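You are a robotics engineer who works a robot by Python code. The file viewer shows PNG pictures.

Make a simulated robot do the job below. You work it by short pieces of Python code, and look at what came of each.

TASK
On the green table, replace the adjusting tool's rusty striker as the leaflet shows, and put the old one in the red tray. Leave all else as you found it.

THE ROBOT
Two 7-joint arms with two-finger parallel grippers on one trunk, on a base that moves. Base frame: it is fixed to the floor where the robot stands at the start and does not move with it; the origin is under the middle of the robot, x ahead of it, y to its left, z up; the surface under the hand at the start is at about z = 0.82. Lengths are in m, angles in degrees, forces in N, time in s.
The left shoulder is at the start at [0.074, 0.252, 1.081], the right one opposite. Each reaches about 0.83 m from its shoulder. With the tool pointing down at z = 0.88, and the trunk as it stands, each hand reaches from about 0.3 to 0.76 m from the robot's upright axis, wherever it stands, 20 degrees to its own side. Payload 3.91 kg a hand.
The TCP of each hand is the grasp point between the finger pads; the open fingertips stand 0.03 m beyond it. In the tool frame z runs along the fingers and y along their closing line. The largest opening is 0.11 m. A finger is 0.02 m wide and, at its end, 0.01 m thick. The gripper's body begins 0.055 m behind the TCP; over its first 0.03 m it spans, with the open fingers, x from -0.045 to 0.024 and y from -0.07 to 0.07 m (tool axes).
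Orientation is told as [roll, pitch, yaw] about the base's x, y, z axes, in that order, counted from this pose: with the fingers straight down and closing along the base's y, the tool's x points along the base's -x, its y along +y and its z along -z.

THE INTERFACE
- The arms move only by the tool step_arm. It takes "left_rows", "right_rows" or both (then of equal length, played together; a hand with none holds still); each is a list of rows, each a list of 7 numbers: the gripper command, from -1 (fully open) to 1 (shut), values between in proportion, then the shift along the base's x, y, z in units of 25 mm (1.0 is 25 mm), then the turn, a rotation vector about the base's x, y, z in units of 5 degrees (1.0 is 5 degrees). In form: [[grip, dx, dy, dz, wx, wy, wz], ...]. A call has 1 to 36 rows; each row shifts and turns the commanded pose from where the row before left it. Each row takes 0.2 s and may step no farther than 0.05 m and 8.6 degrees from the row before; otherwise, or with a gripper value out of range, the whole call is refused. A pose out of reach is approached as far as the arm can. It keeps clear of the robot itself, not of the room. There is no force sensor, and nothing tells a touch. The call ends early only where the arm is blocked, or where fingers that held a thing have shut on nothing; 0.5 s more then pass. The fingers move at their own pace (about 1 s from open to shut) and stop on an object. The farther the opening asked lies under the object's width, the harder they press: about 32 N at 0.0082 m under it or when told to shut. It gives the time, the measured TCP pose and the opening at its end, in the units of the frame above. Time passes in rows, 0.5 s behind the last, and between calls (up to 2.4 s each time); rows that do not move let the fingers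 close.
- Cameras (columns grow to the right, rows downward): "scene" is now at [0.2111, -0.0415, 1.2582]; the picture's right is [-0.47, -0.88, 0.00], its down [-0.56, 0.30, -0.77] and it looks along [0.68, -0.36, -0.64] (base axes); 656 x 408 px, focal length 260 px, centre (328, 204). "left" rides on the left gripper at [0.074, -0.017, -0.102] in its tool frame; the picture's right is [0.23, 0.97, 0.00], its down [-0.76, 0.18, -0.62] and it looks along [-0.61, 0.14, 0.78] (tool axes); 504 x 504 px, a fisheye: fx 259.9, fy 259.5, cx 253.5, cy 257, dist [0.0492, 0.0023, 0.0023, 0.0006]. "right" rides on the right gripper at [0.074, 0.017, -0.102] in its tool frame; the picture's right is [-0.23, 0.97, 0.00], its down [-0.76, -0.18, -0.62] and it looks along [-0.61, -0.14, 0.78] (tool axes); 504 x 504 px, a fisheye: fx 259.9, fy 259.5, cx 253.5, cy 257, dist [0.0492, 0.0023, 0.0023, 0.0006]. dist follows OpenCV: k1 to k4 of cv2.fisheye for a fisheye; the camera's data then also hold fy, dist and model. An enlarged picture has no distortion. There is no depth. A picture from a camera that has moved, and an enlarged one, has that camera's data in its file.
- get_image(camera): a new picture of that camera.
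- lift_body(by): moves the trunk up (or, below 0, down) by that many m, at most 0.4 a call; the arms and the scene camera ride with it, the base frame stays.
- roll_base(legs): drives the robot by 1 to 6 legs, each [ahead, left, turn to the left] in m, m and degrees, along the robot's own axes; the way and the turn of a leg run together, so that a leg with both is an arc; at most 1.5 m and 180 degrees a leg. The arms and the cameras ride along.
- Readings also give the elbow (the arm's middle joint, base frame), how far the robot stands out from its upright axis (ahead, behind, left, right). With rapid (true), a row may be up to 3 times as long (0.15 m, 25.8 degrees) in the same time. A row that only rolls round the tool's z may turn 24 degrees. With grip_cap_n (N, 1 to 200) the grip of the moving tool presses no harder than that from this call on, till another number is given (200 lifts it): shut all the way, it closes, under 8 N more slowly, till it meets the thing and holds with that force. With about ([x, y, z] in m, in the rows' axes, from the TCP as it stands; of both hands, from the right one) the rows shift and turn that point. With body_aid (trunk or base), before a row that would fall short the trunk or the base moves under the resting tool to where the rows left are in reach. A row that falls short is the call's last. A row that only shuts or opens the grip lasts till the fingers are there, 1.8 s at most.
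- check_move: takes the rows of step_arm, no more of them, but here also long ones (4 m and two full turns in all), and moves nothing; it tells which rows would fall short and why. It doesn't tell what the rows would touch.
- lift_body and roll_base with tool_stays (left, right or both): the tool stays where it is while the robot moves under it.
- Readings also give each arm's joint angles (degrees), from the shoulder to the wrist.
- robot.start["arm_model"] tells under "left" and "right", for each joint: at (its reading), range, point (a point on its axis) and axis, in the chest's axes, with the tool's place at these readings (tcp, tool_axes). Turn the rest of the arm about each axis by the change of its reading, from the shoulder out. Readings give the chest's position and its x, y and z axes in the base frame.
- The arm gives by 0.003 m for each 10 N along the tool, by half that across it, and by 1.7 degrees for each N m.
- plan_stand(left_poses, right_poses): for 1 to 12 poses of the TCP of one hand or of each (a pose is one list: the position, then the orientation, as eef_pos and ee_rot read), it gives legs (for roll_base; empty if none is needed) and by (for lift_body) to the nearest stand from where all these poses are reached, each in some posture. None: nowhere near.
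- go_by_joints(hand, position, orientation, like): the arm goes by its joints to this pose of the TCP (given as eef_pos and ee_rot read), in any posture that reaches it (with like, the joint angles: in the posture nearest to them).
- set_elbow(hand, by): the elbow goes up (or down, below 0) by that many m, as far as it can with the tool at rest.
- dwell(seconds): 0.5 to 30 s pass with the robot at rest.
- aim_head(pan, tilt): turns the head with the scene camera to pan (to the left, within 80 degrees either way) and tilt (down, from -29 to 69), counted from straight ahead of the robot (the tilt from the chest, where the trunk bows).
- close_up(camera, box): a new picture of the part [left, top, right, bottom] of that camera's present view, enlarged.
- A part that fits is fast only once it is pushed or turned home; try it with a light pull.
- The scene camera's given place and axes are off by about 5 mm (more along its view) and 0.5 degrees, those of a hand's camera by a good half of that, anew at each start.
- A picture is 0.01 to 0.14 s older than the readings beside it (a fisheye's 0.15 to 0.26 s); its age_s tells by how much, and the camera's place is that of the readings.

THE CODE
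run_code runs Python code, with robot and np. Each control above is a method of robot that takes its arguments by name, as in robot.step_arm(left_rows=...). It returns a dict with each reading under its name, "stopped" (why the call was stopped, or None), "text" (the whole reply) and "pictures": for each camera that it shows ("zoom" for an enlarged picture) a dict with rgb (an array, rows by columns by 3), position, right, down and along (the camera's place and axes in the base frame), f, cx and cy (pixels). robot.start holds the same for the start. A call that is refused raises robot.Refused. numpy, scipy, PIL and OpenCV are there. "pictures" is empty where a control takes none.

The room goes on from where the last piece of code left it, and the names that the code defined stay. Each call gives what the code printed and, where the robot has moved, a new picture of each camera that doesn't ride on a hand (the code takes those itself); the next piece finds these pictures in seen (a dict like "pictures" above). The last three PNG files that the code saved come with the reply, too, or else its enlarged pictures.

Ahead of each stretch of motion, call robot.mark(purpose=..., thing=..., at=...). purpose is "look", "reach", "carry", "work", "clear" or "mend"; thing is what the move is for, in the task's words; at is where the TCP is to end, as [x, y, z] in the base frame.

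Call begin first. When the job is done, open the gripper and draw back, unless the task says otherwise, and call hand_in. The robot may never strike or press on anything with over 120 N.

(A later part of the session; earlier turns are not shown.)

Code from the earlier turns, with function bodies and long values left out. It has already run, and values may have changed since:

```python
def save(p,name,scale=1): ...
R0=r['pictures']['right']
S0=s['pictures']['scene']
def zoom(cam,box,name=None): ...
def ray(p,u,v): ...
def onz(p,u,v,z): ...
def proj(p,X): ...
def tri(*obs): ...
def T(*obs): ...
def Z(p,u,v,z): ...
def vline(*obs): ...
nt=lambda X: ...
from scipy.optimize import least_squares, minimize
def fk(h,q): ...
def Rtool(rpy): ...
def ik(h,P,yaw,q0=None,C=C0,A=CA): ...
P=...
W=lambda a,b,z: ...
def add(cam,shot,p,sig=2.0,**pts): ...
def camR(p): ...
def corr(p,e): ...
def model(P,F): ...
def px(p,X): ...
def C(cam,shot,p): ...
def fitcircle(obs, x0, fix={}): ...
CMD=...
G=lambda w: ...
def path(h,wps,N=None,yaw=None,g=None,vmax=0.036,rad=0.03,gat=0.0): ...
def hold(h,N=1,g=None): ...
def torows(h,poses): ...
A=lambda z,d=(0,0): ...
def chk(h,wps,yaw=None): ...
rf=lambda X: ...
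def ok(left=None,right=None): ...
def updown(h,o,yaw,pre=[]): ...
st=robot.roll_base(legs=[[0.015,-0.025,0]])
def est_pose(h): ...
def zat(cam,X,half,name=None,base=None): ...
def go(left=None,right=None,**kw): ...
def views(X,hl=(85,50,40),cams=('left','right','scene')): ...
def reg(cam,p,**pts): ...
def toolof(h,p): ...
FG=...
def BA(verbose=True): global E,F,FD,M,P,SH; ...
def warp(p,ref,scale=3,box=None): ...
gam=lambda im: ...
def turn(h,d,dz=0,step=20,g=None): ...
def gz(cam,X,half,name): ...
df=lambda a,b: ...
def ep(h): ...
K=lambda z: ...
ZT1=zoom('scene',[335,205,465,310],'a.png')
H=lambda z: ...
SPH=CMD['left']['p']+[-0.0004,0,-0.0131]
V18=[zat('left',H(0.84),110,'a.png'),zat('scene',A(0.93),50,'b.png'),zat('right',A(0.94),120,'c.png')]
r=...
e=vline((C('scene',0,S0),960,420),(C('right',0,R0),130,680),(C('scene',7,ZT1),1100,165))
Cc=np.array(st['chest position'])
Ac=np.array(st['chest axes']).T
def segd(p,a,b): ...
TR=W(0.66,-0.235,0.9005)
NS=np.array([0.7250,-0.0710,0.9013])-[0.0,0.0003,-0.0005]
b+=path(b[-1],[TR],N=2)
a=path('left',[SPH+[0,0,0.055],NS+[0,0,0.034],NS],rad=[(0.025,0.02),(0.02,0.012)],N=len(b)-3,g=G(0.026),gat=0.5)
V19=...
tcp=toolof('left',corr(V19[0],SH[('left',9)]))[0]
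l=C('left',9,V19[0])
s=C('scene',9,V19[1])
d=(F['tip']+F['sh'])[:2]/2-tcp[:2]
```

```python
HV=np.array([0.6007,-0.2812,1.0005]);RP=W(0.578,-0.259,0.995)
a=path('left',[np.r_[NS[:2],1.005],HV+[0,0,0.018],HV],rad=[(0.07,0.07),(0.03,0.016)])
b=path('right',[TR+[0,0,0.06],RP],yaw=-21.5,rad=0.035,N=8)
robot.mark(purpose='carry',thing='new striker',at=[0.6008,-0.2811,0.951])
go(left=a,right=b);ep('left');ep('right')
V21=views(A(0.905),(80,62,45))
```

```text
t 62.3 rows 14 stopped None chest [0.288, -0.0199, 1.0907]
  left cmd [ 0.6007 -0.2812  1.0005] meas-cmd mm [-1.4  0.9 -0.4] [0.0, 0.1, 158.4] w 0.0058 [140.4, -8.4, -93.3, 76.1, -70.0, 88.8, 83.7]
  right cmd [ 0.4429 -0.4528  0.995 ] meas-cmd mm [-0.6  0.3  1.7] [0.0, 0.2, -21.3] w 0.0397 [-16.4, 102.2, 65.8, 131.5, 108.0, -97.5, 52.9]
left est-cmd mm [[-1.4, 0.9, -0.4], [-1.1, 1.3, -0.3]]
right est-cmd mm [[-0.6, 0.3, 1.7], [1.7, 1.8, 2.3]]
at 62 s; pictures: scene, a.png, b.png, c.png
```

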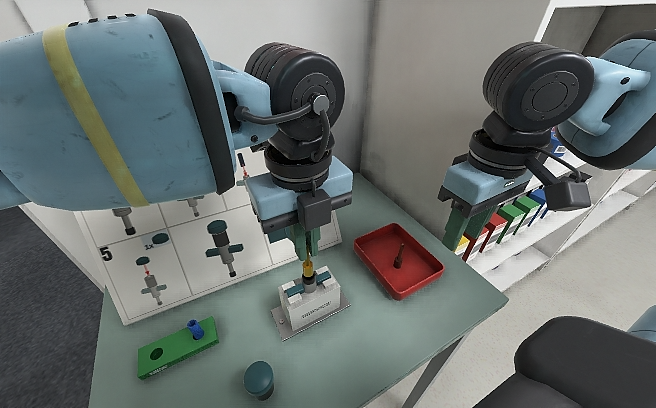

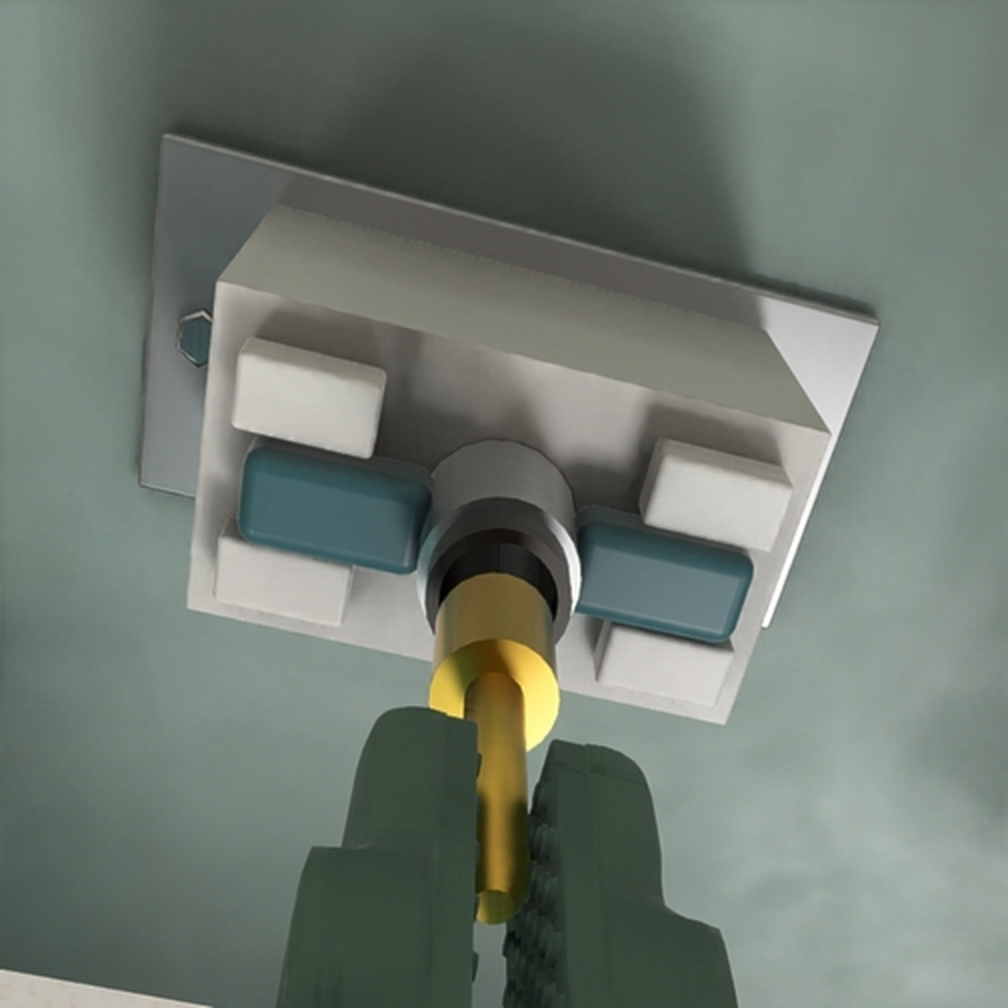

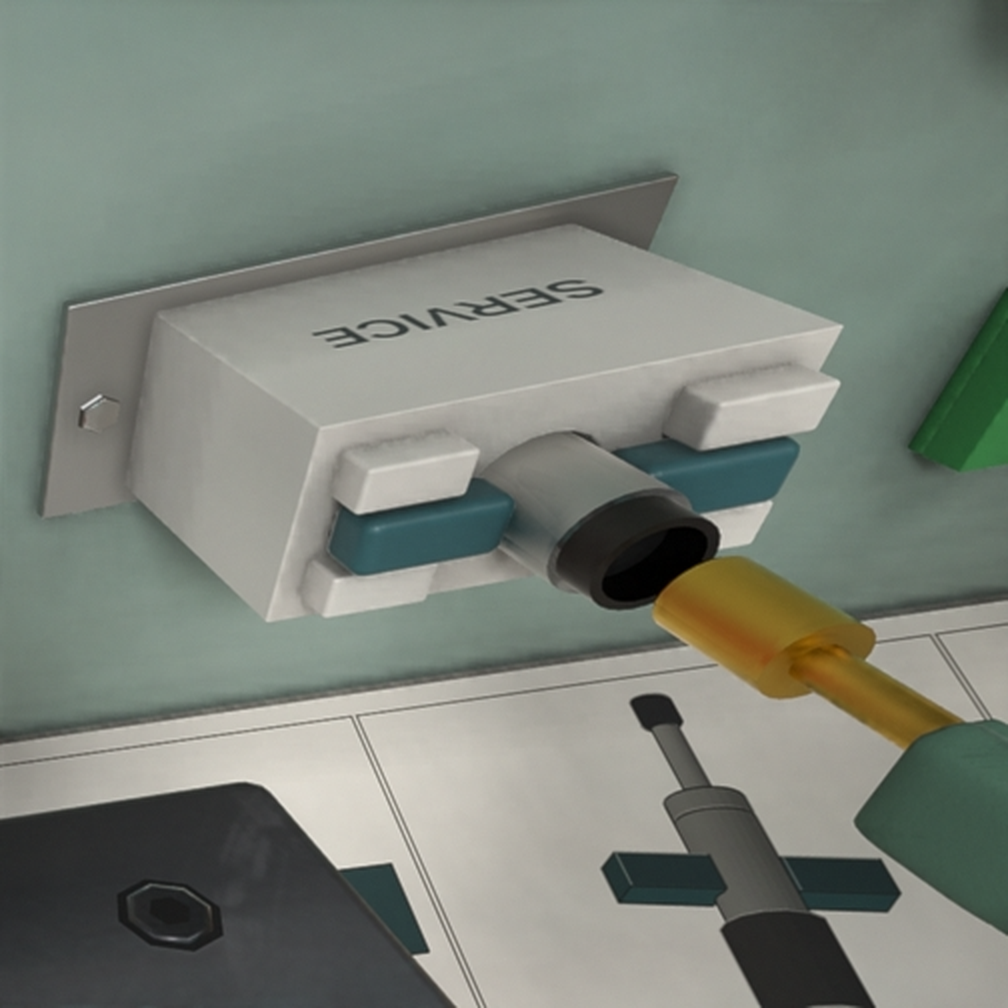

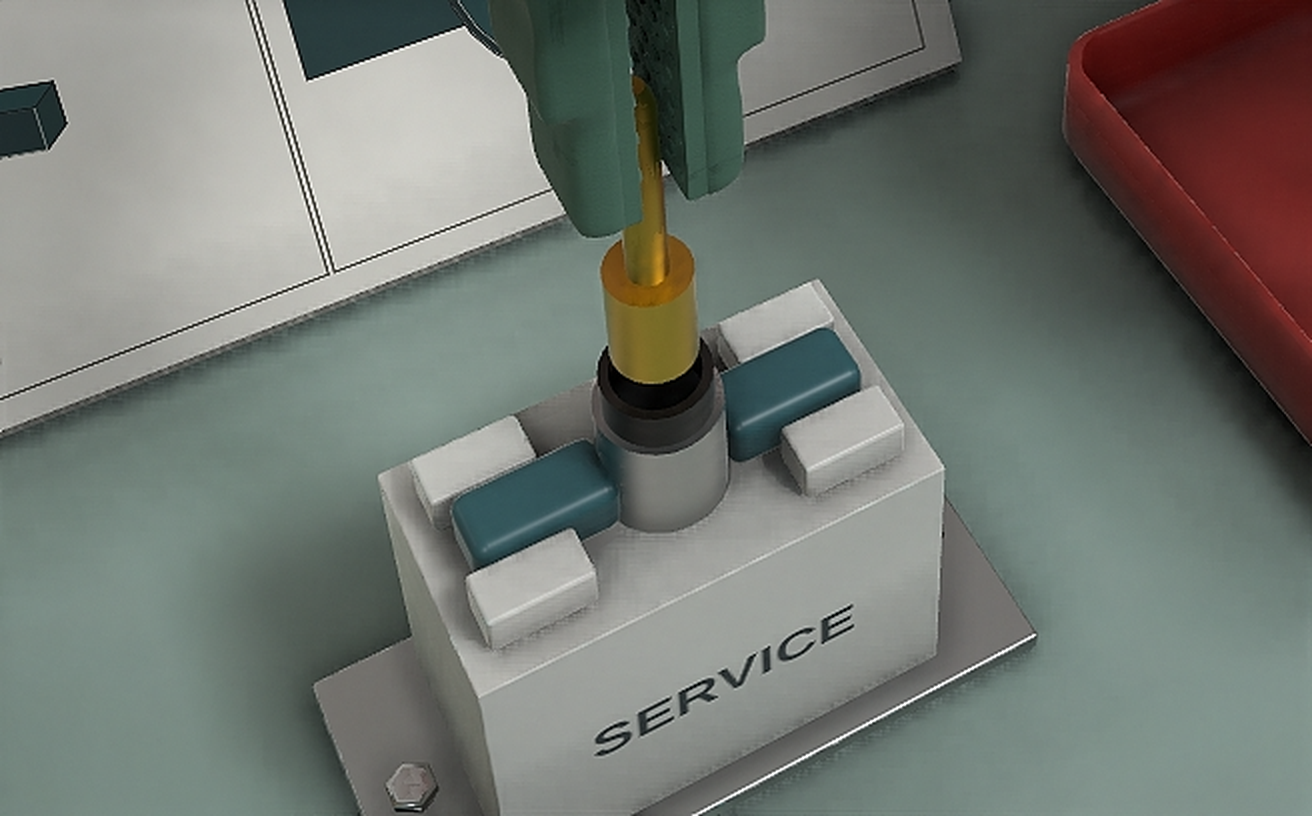

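```python
add('left',10,V21[0],pBL=(163,137),pBR=(879,323),pFL=(139,483),pFR=(770,629),bBL=(273,207),bBR=(766,329),tBL=(217,281),tBR=(831,433),tFL=(187,607),tFR=(725,725))
add('right',10,V21[1],pFR=(68,304),pFL=(678,175),pBR=(42,517),bFL=(574,224),tFR=(318,428),tFL=(843,326),tBR=(268,623),gBR=(962,471))
add('scene',10,V21[2],pFR=(1036,634),pBL=(313,686),bFR=(937,654),tFR=(944,468),tFL=(480,695),tBL=(378,475),tBR=(818,279),lBR=(961,60),iBR=(924,48))
BA(False);tcp=toolof('left',corr(V21[0],SH[('left',10)]))[0];print('tcpL',tcp,CMD['left']['p'],P['jx'],P['jy'],P['tz'])
Z21=[gz('left',A(0.925),30,'a.png'),gz('right',A(0.925),24,'b.png'),gz('scene',A(0.925),20,'c.png')]
```

```text
tcpL [ 0.6002 -0.2801  1.0021] [ 0.6007 -0.2812  1.0005] 0.6010765177228273 -0.2807422774594364 0.8869585397202754
at 62 s; pictures: a.png, b.png, c.png
```

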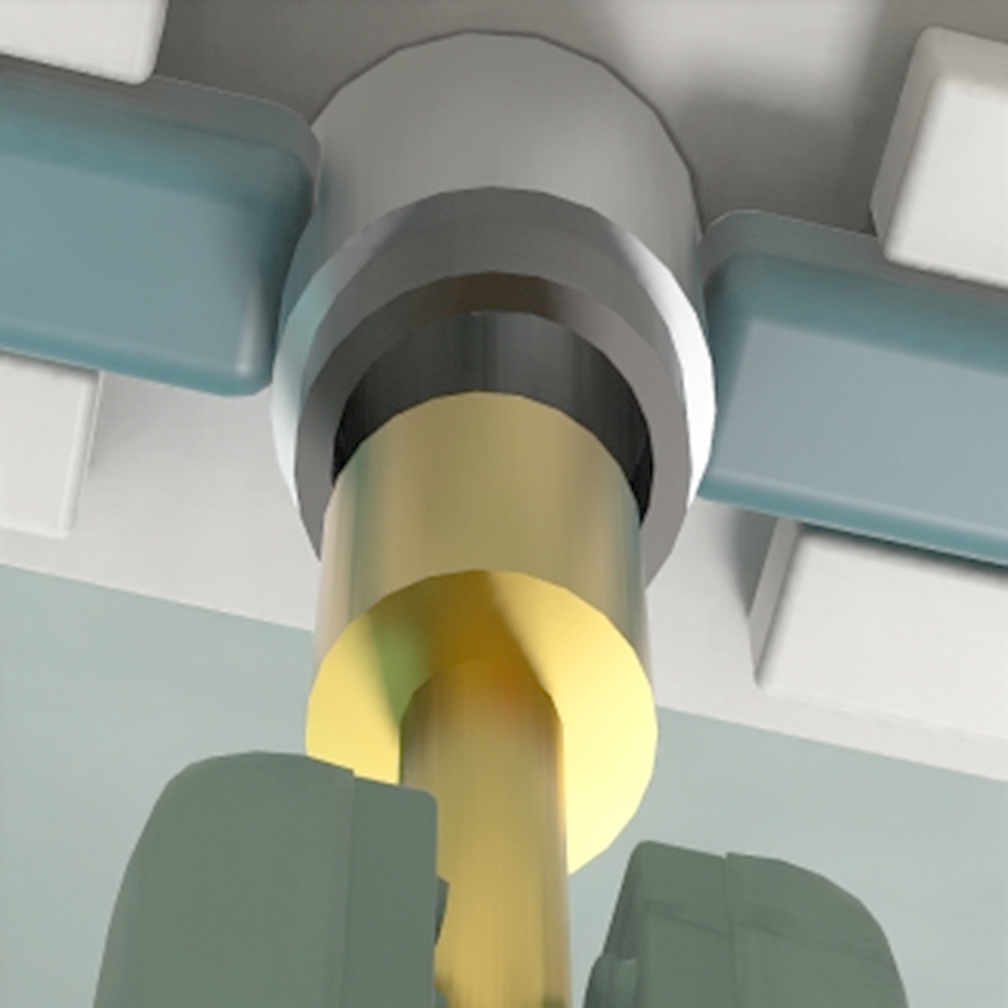

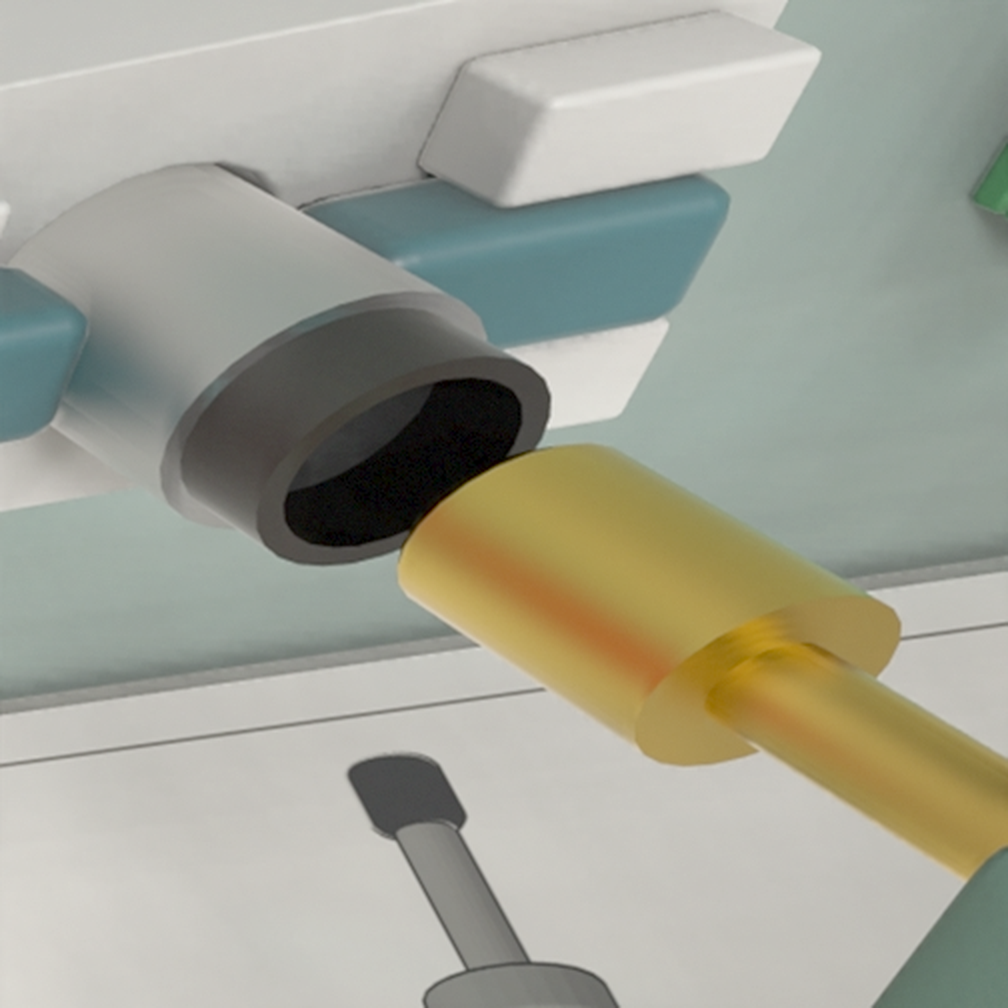

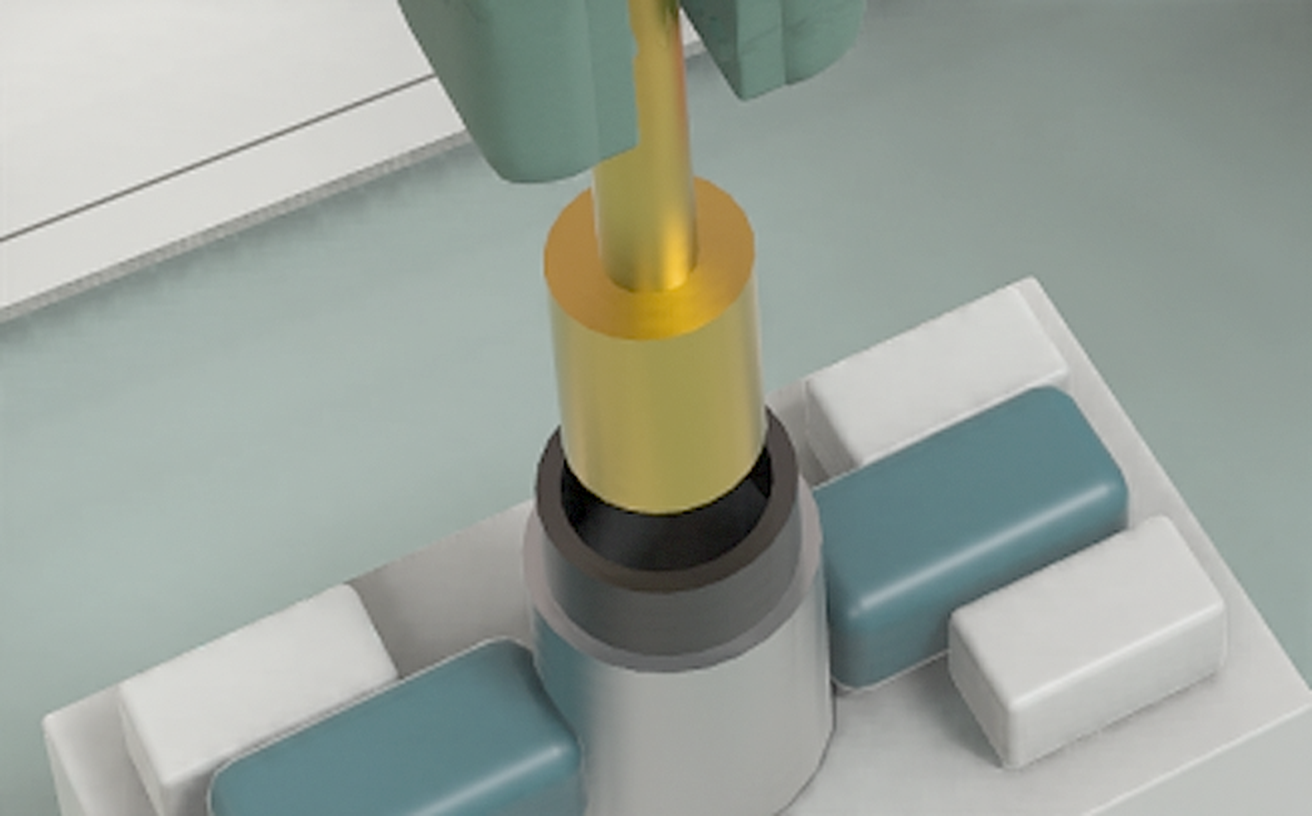

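```python
l=C('left',10,Z21[0]);r=C('right',10,Z21[1]);s=C('scene',10,Z21[2])
np.set_printoptions(precision=5)
bo=fitcircle([(l,[(331,470),(343,410),(378,358),(430,323),(490,310),(555,321),(610,358),(645,420),(654,475)]),(r,[(285,508),(302,468),(360,415),(440,380),(490,380),(522,410),(510,450),(330,547),(390,537),(296,535)]),(s,[(560,485),(575,527),(615,560),(668,571),(720,557),(760,520),(773,480)])],[.601,-.281,.917,.008]);print('bore',bo)
print('outer',fitcircle([(l,[(294,470),(310,390),(360,322),(490,271),(600,303),(665,375),(690,470)]),(r,[(257,520),(280,455),(350,397),(460,357),(520,364),(551,405),(320,565),(272,552)]),(s,[(536,485),(560,545),(668,592),(770,545),(798,480)])],[.601,-.281,.917,.01]))
sb_=fitcircle([(l,[(487,391),(430,401),(380,428),(340,472),(545,401),(595,437),(630,485)]),(r,[(585,443),(530,452),(470,481),(425,518),(400,556),(398,575)]),(s,[(666,514),(620,503),(585,479),(563,445),(712,503),(750,472),(767,438)])],[.601,-.281,.925,.0078]);print('bottom',sb_)
sh_=fitcircle([(l,[(485,570),(400,592),(335,645),(306,735),(560,587),(630,648),(659,730),(640,805),(590,862)]),(r,[(636,735),(660,682),(730,630),(800,603),(860,595),(901,628),(690,766),(650,757)]),(s,[(544,260),(755,245),(650,340),(580,318),(725,311),(570,203),(725,193)])],[.601,-.281,.945,.0078]);print('shoulder',sh_)
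print('tip',tri((C('left',10,V21[0]),494/2,906/2),(C('scene',10,V21[2]),637/2,86/2)))
print('offset bottom-bore mm',(sb_[0]-bo[0])*1000,'shoulder-bottom',(sh_[0]-sb_[0])*1000)
print('body shoulder',fitcircle([(l,[(495,186),(400,208),(310,283),(271,400),(600,212),(680,290),(717,405)]),(s,[(672,671),(600,655),(545,615),(523,550),(750,650),(805,595),(822,540)]),(r,[(410,293),(320,315),(230,368),(172,432),(160,478),(484,330)])],[.601,-.281,.91,.012]))
```

```text
bore (array([ 0.60091, -0.28095,  0.91726,  0.00804]), 0.11)
outer (array([ 0.60086, -0.28098,  0.91707,  0.00991]), 0.13)
bottom (array([ 0.60001, -0.28028,  0.9284 ,  0.0089 ]), 0.52)
shoulder (array([ 0.60057, -0.28021,  0.94732,  0.00772]), 0.63)
tip (array([ 0.59992, -0.28066,  0.98932]), [0.0003722081531064604, 0.0003722081531062951])
offset bottom-bore mm [-0.89647  0.66818 11.134    0.85451] shoulder-bottom [ 0.55108  0.06449 18.91791 -1.17321]
body shoulder (array([ 0.60089, -0.28106,  0.90951,  0.01149]), 0.1)
at 62 s; pictures: none, as the robot has not moved
```

```python
print(robot.get_image(camera='right')['text'])
st=robot.dwell(seconds=0.5);print(st['time'],st['left_eef_pos'],st['left_ee_rot']);ep('left')
V22=[zat(c,A(0.905),h) for c,h in zip(('left','right','scene'),(80,62,45))]
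Z22=[gz('left',A(0.925),30,'a.png'),gz('right',A(0.925),24,'b.png'),gz('scene',A(0.925),20,'c.png')]
```

```text
taken
62.8 [0.5992, -0.2803, 1.0004] [0.1, 0.1, 158.4]
left est-cmd mm [[-1.5, 0.9, -0.1], [-1.2, 1.3, -0.1]]
at 63 s; pictures: scene, a.png, b.png, c.png
```

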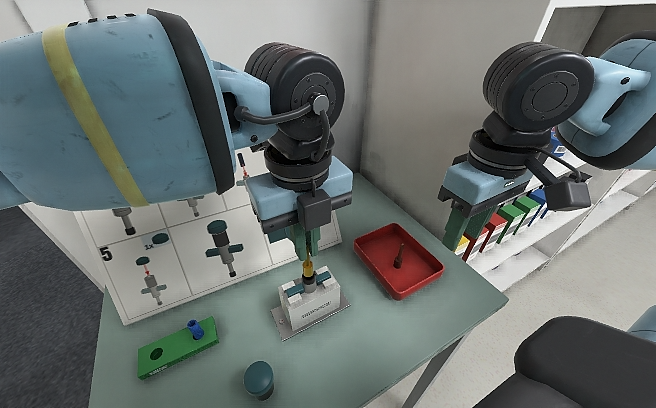

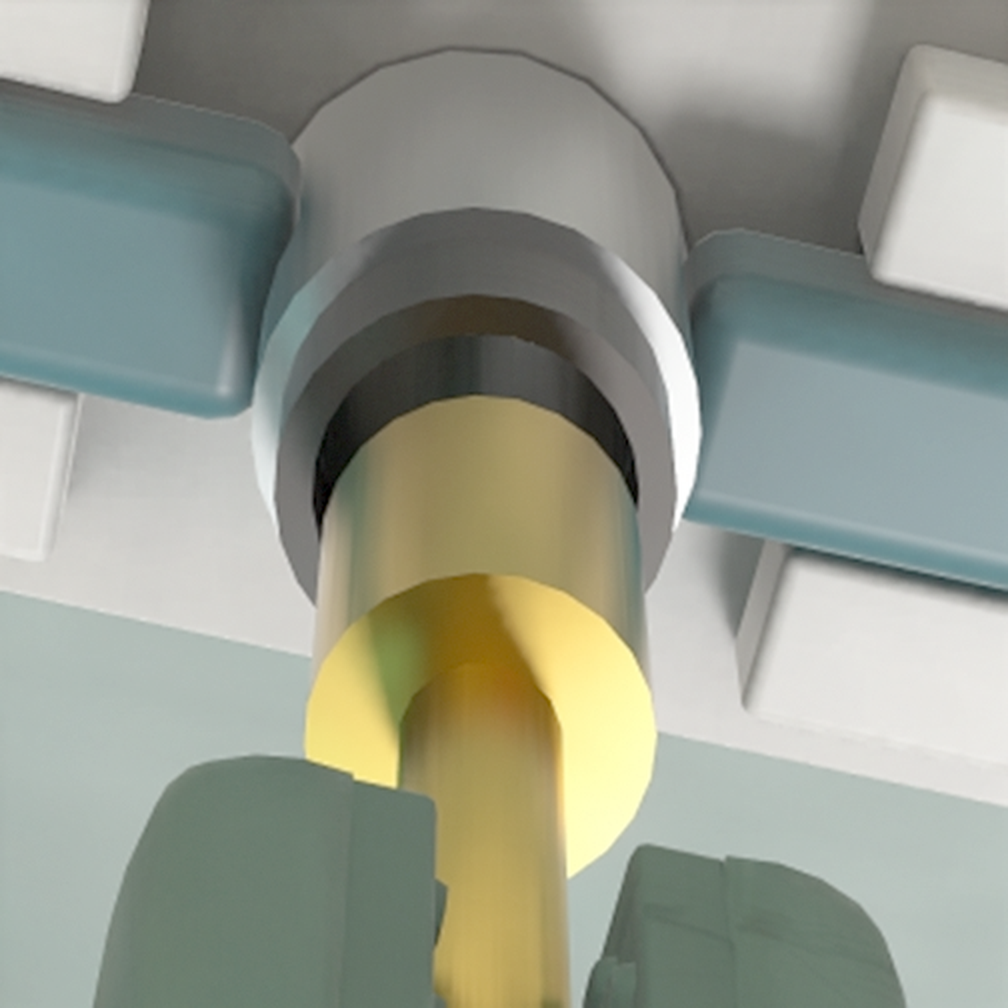

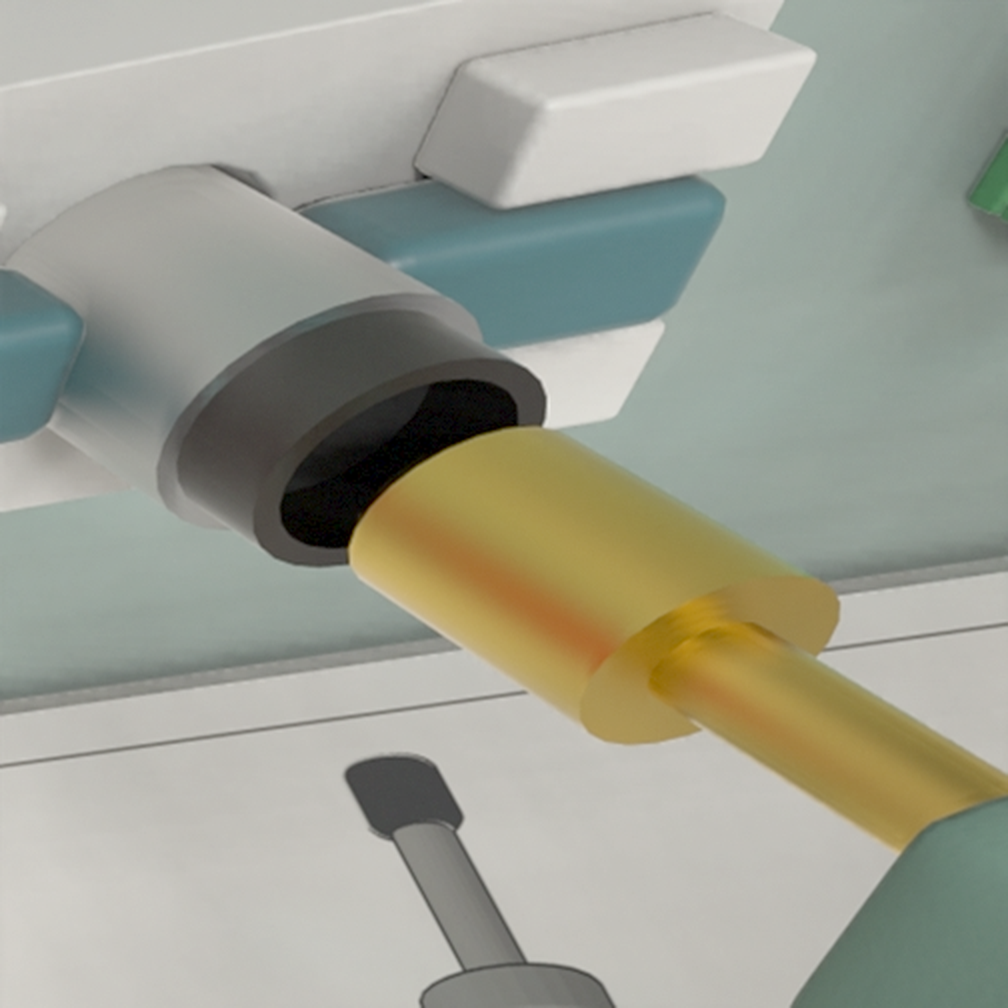

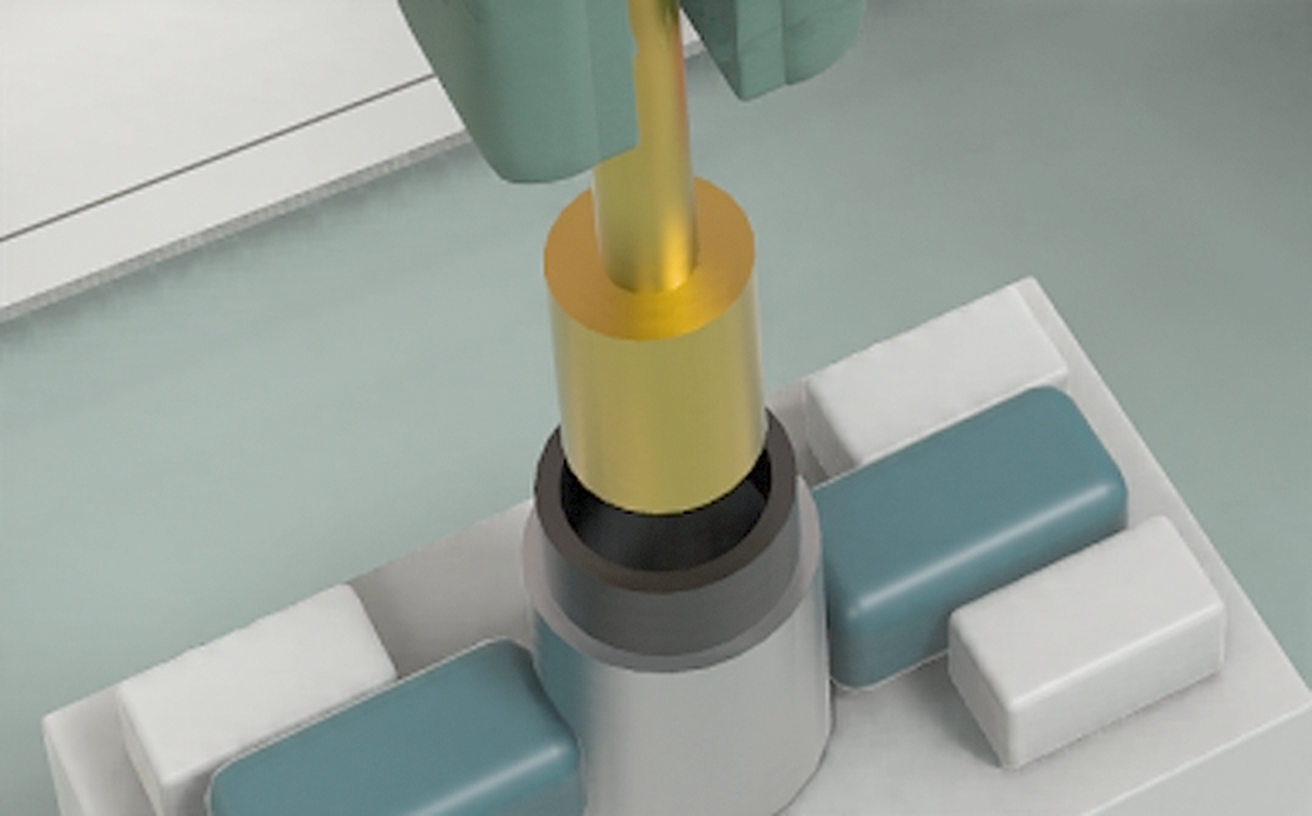

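```python
def tie(cam,p,circles):
    def res(e):
        q=corr(p,E[cam]+e);r=[]
        for c,pts in circles:
            for u,v in pts:
                X=onz(q,u/2,v/2,c[2]);r.append((np.hypot(X[0]-c[0],X[1]-c[1])-c[3])/0.0001)
        return np.r_[r,e/np.r_[[.0007]*3,[.0015]*3]]
    s=least_squares(res,np.zeros(6),x_scale=.001);print('tie',cam,np.round(s.x*1000,2),np.sqrt(np.mean(s.fun[:-6]**2)).round(2));return corr(p,E[cam]+s.x)
BO=bo[0]
l=tie('left',Z22[0],[(BO,[(312,495),(325,435),(360,383),(412,347),(475,333),(540,346),(595,383),(630,445),(638,495)])])
r=tie('right',Z22[1],[(BO,[(u-4,v+1.5) for u,v in [(285,508),(302,468),(360,415),(440,380),(490,380),(522,410),(330,547),(296,535)]])])
s=tie('scene',Z22[2],[(BO,[(u-0.7,v) for u,v in [(560,485),(575,527),(615,560),(668,571),(720,557),(760,520),(773,480)]])])
sb_=fitcircle([(l,[(u-1.5,v+3.5) for u,v in [(487,391),(430,401),(380,428),(340,472),(545,401),(595,437),(630,485)]]),(r,[(530,426),(480,434),(420,462),(376,500),(352,535),(349,555)]),(s,[(666,514),(620,503),(585,479),(563,445),(712,503),(750,472),(767,438)])],[.601,-.281,.925,.0078]);print('bottom',sb_)
sh_=fitcircle([(l,[(u-1.5,v+3.5) for u,v in [(485,570),(400,592),(335,645),(306,735),(560,587),(630,648),(659,730),(640,805),(590,862)]]),(r,[(580,712),(604,661),(672,610),(742,583),(800,575),(840,608),(632,744),(594,735)]),(s,[(544,260),(755,245),(650,340),(580,318),(725,311),(570,203),(725,193)])],[.601,-.281,.945,.0078]);print('shoulder',sh_)
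print('offset bottom-bore mm',(sb_[0]-BO)*1000,'shoulder-bottom',(sh_[0]-sb_[0])*1000)
```

```text
tie left [ 0.75 -0.79 -0.26  0.75  0.68  0.22] 0.46
tie right [-0.73 -0.31  0.5   0.43 -0.99 -0.22] 0.69
tie scene [-0.14  0.03 -0.01 -0.11 -0.17 -0.04] 0.77
bottom (array([ 0.60073, -0.28121,  0.92377,  0.00766]), 0.1)
shoulder (array([ 0.60078, -0.28117,  0.94444,  0.00764]), 0.11)
offset bottom-bore mm [-0.18203 -0.25891  6.50521 -0.38344] shoulder-bottom [ 0.04854  0.03896 20.67021 -0.02085]
at 63 s; pictures: none, as the robot has not moved
```

```python
robot.mark(purpose='carry',thing='new striker',at=[0.6009,-0.281,0.949])
p1=HV+[0.0002,0.00025,-0.0105]
a=path('left',[p1],N=4);a+=hold(a[-1])
go(left=a);ep('left')
Z23=[gz('left',A(0.925),30,'a.png'),gz('right',A(0.925),24,'b.png'),gz('scene',A(0.925),20,'c.png')]
```

```text
t 63.9 rows 5 stopped None chest [0.2879, -0.02, 1.0907]
  left cmd [ 0.6009  -0.28095  0.99   ] meas-cmd mm [-0.2  0.8 -0.2] [0.0, 0.1, 158.3] w 0.0058 [139.5, -8.2, -94.0, 77.0, -70.7, 87.8, 84.1]
  right cmd [ 0.44286 -0.45282  0.995  ] meas-cmd mm [-0.7  0.2  1.7] [0.0, 0.2, -21.3] w 0.0397 [-16.4, 102.2, 65.8, 131.5, 108.0, -97.5, 52.9]
left est-cmd mm [[-0.2, 0.8, -0.2], [-1.5, 1.4, -1.3]]
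at 64 s; pictures: scene, a.png, b.png, c.png
```

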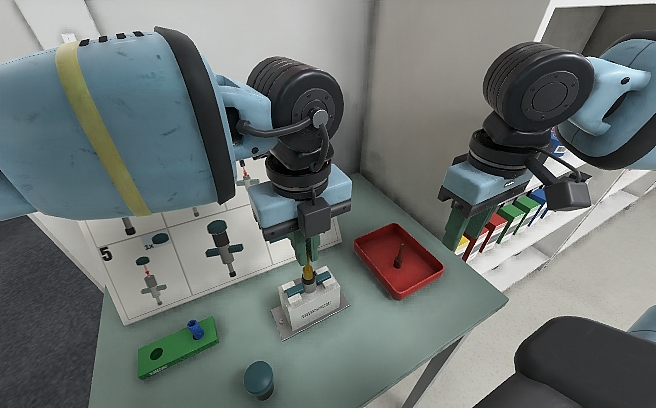

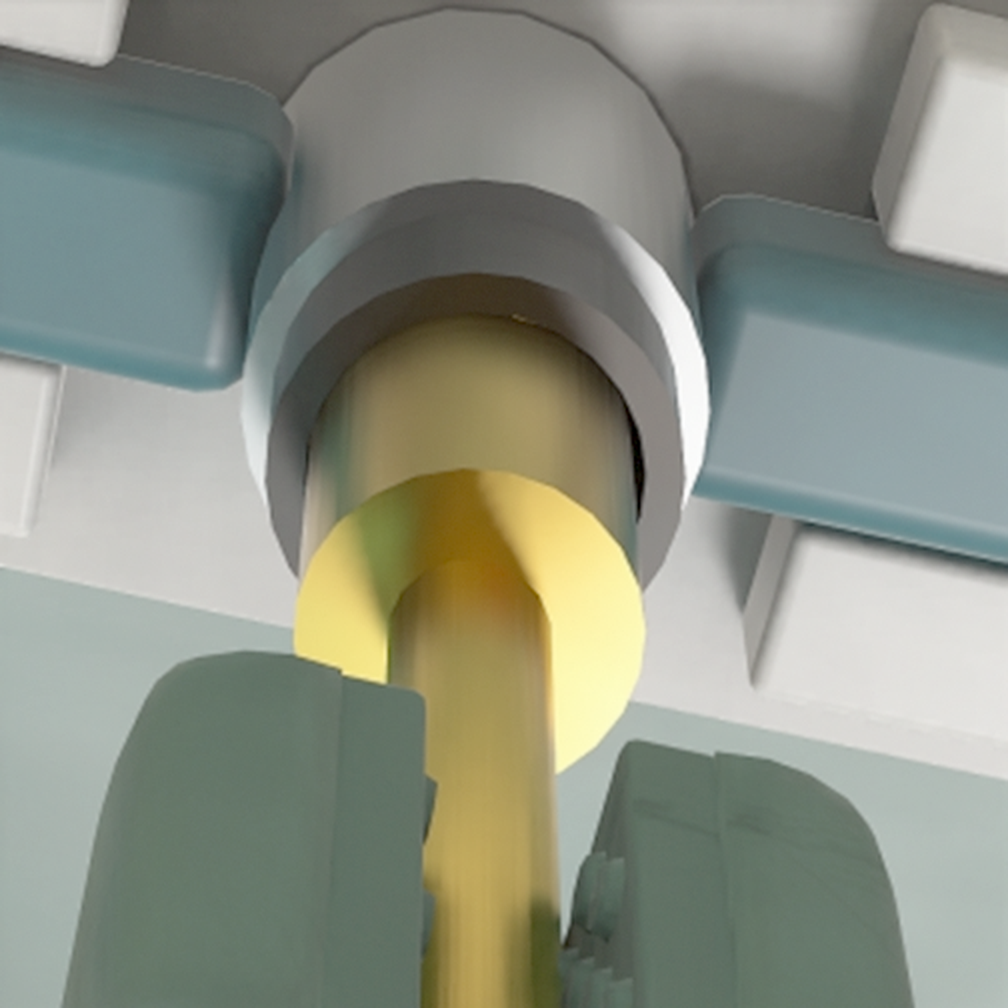

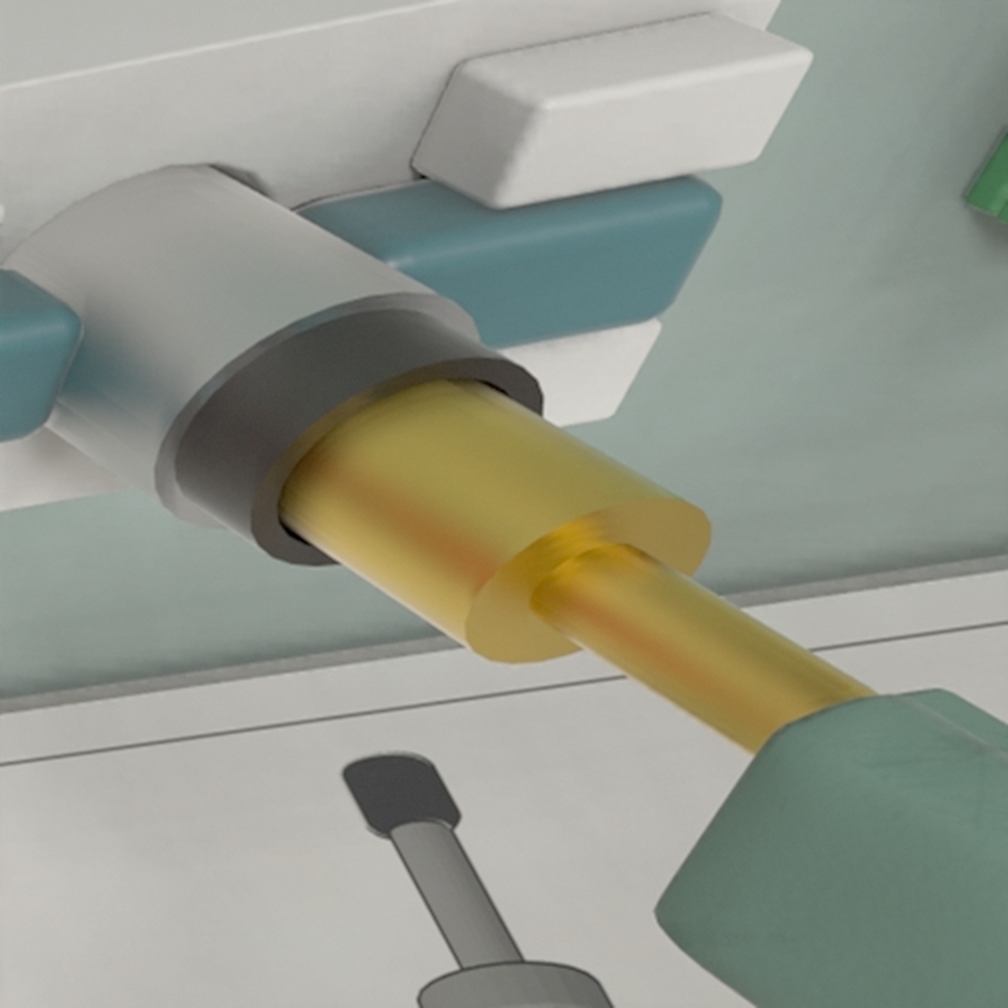

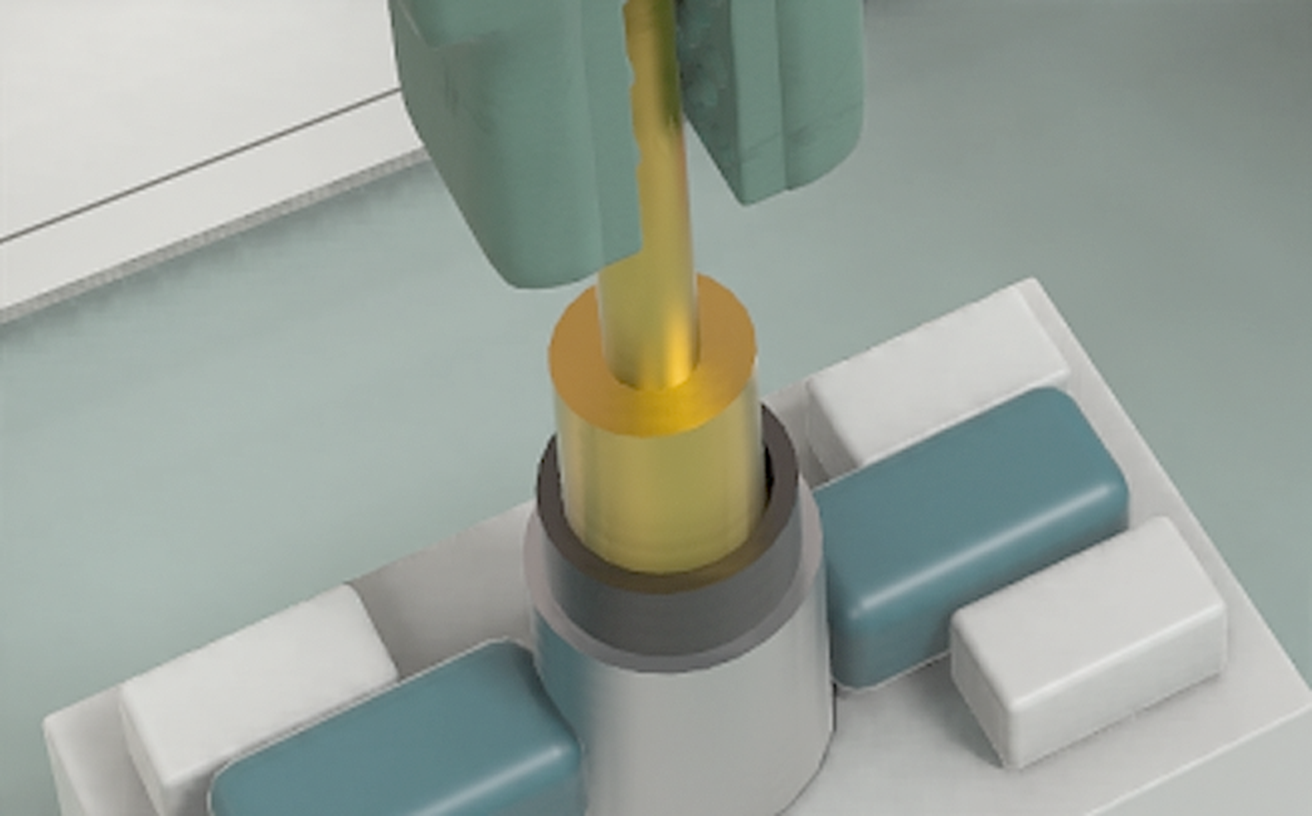

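```python
p2=np.array([0.6009,-0.28115,0.9490])
robot.mark(purpose='carry',thing='new striker',at=p2.tolist())
a=path('left',[p2],N=6);a+=hold(a[-1])
go(left=a);ep('left')
V24=views(A(0.92),(110,65,50))
```

```text
t 65.6 rows 7 stopped None chest [0.2875, -0.021, 1.0902]
  left cmd [ 0.6009  -0.28115  0.949  ] meas-cmd mm [-0.8  1.1  1.3] [0.0, 0.2, 158.4] w 0.0058 [137.2, -8.2, -97.7, 79.1, -72.5, 83.5, 85.2]
  right cmd [ 0.44286 -0.45282  0.995  ] meas-cmd mm [-0.8  0.4  1.8] [0.0, 0.2, -21.3] w 0.0397 [-16.3, 102.2, 65.9, 131.5, 108.1, -97.6, 52.9]
left est-cmd mm [[-0.8, 1.1, 1.3], [-2.6, 1.9, 1.2]]
at 66 s; pictures: scene, a.png, b.png, c.png
```

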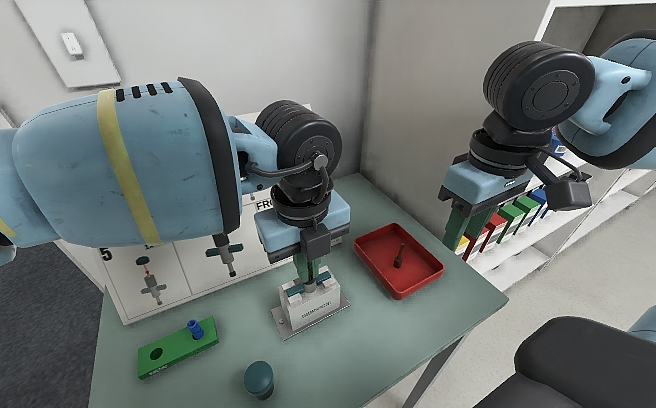

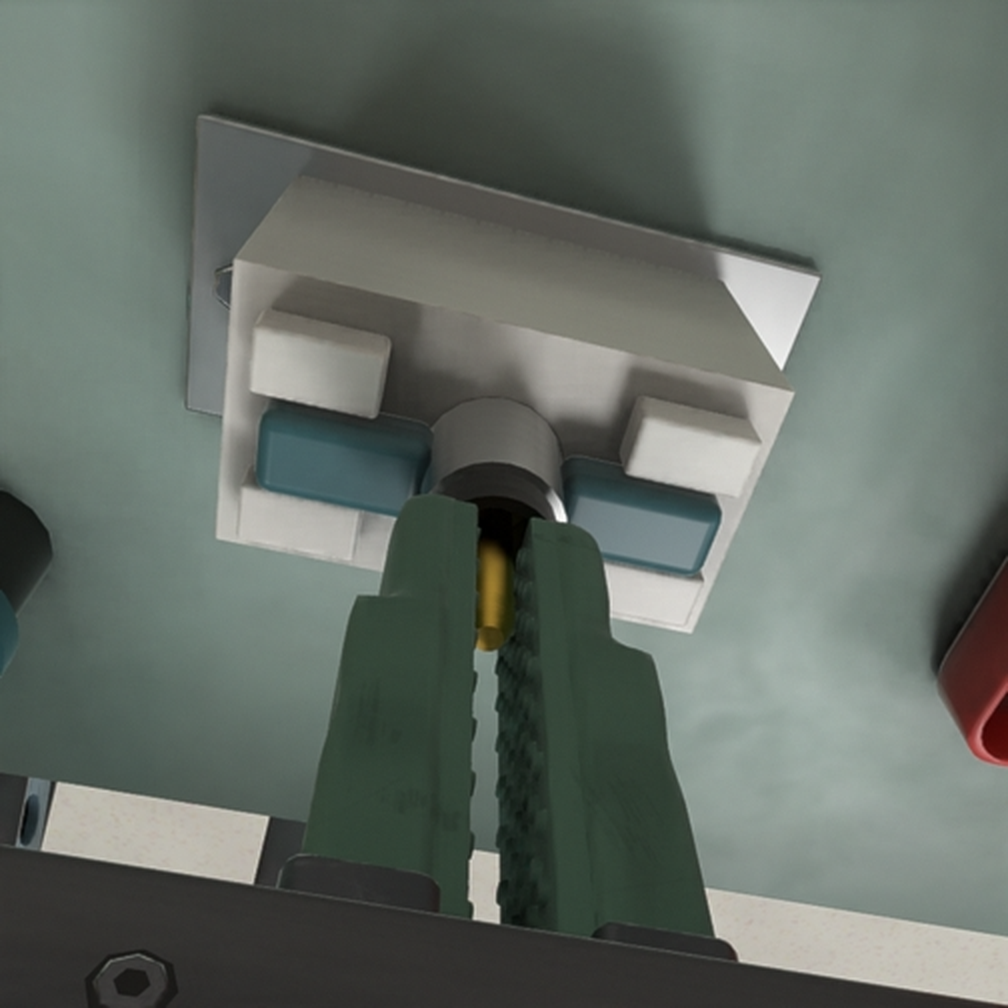

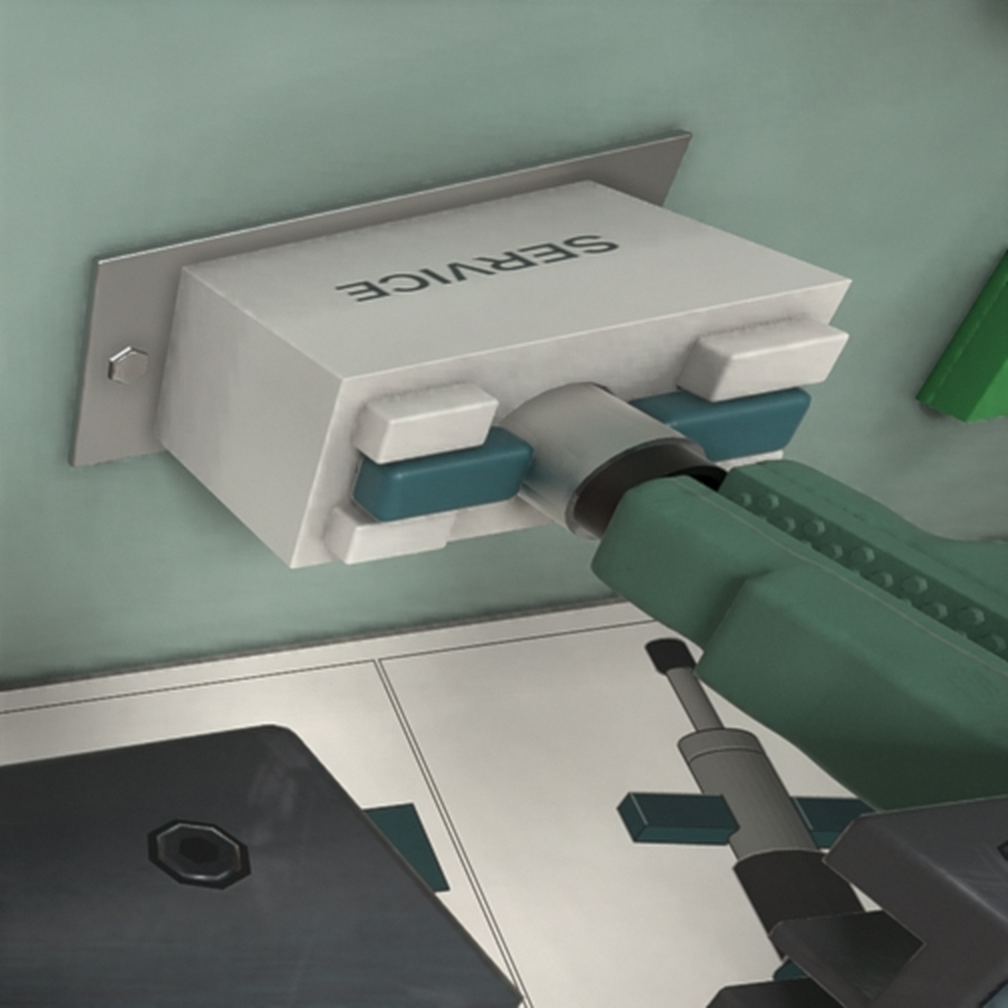

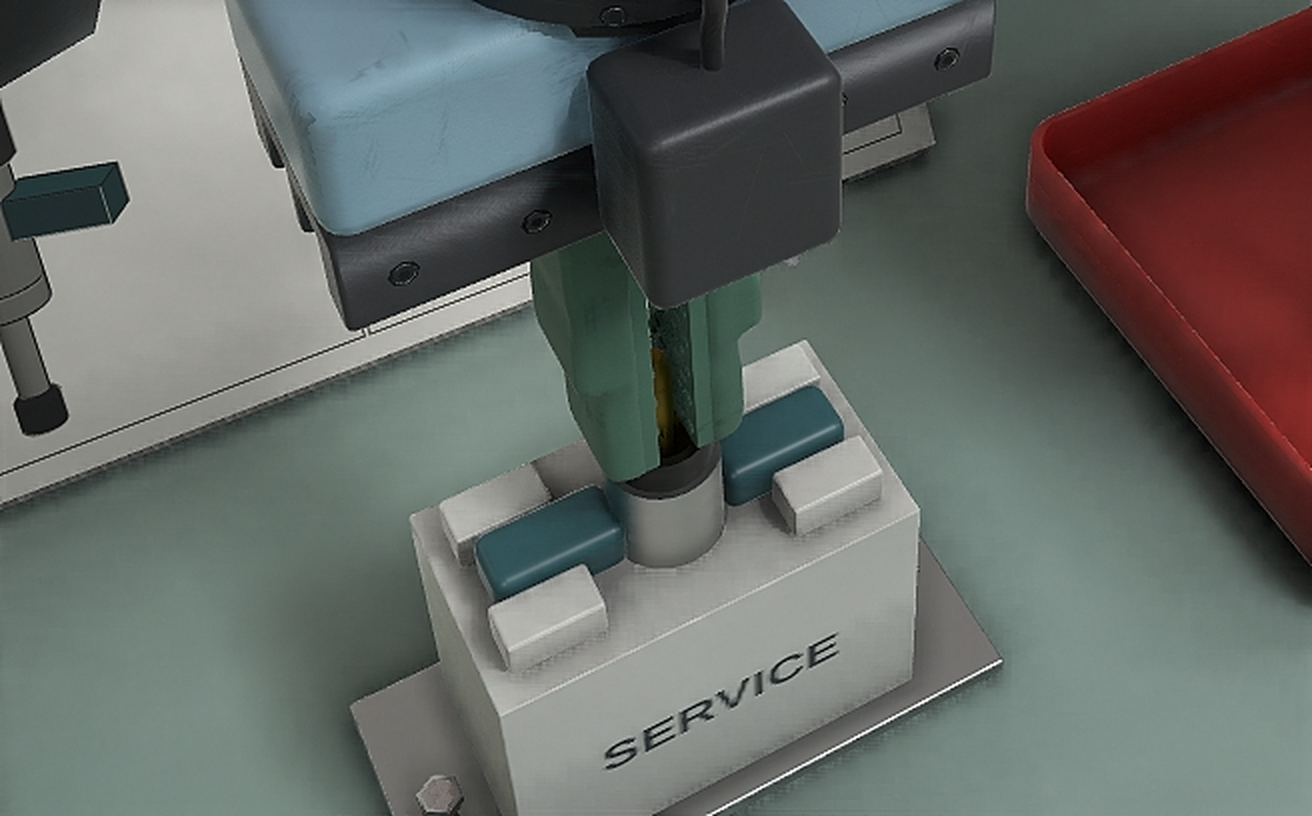

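```python
robot.mark(purpose='clear',thing='new striker',at=p2.tolist())
go(left=hold('left',1,G(0.03)))
V25=views(A(0.92),(110,65,50))
```

```text
t 66.2 rows 1 stopped None chest [0.2876, -0.0211, 1.0901]
  left cmd [ 0.6009  -0.28115  0.949  ] meas-cmd mm [-0.4  1.3  0.8] [0.0, 0.2, 158.4] w 0.0301 [137.1, -8.2, -97.8, 79.1, -72.6, 83.4, 85.2]
  right cmd [ 0.44286 -0.45282  0.995  ] meas-cmd mm [-0.7  0.2  1.7] [0.0, 0.2, -21.3] w 0.0397 [-16.3, 102.2, 65.9, 131.5, 108.1, -97.6, 52.9]
at 66 s; pictures: scene, a.png, b.png, c.png
```

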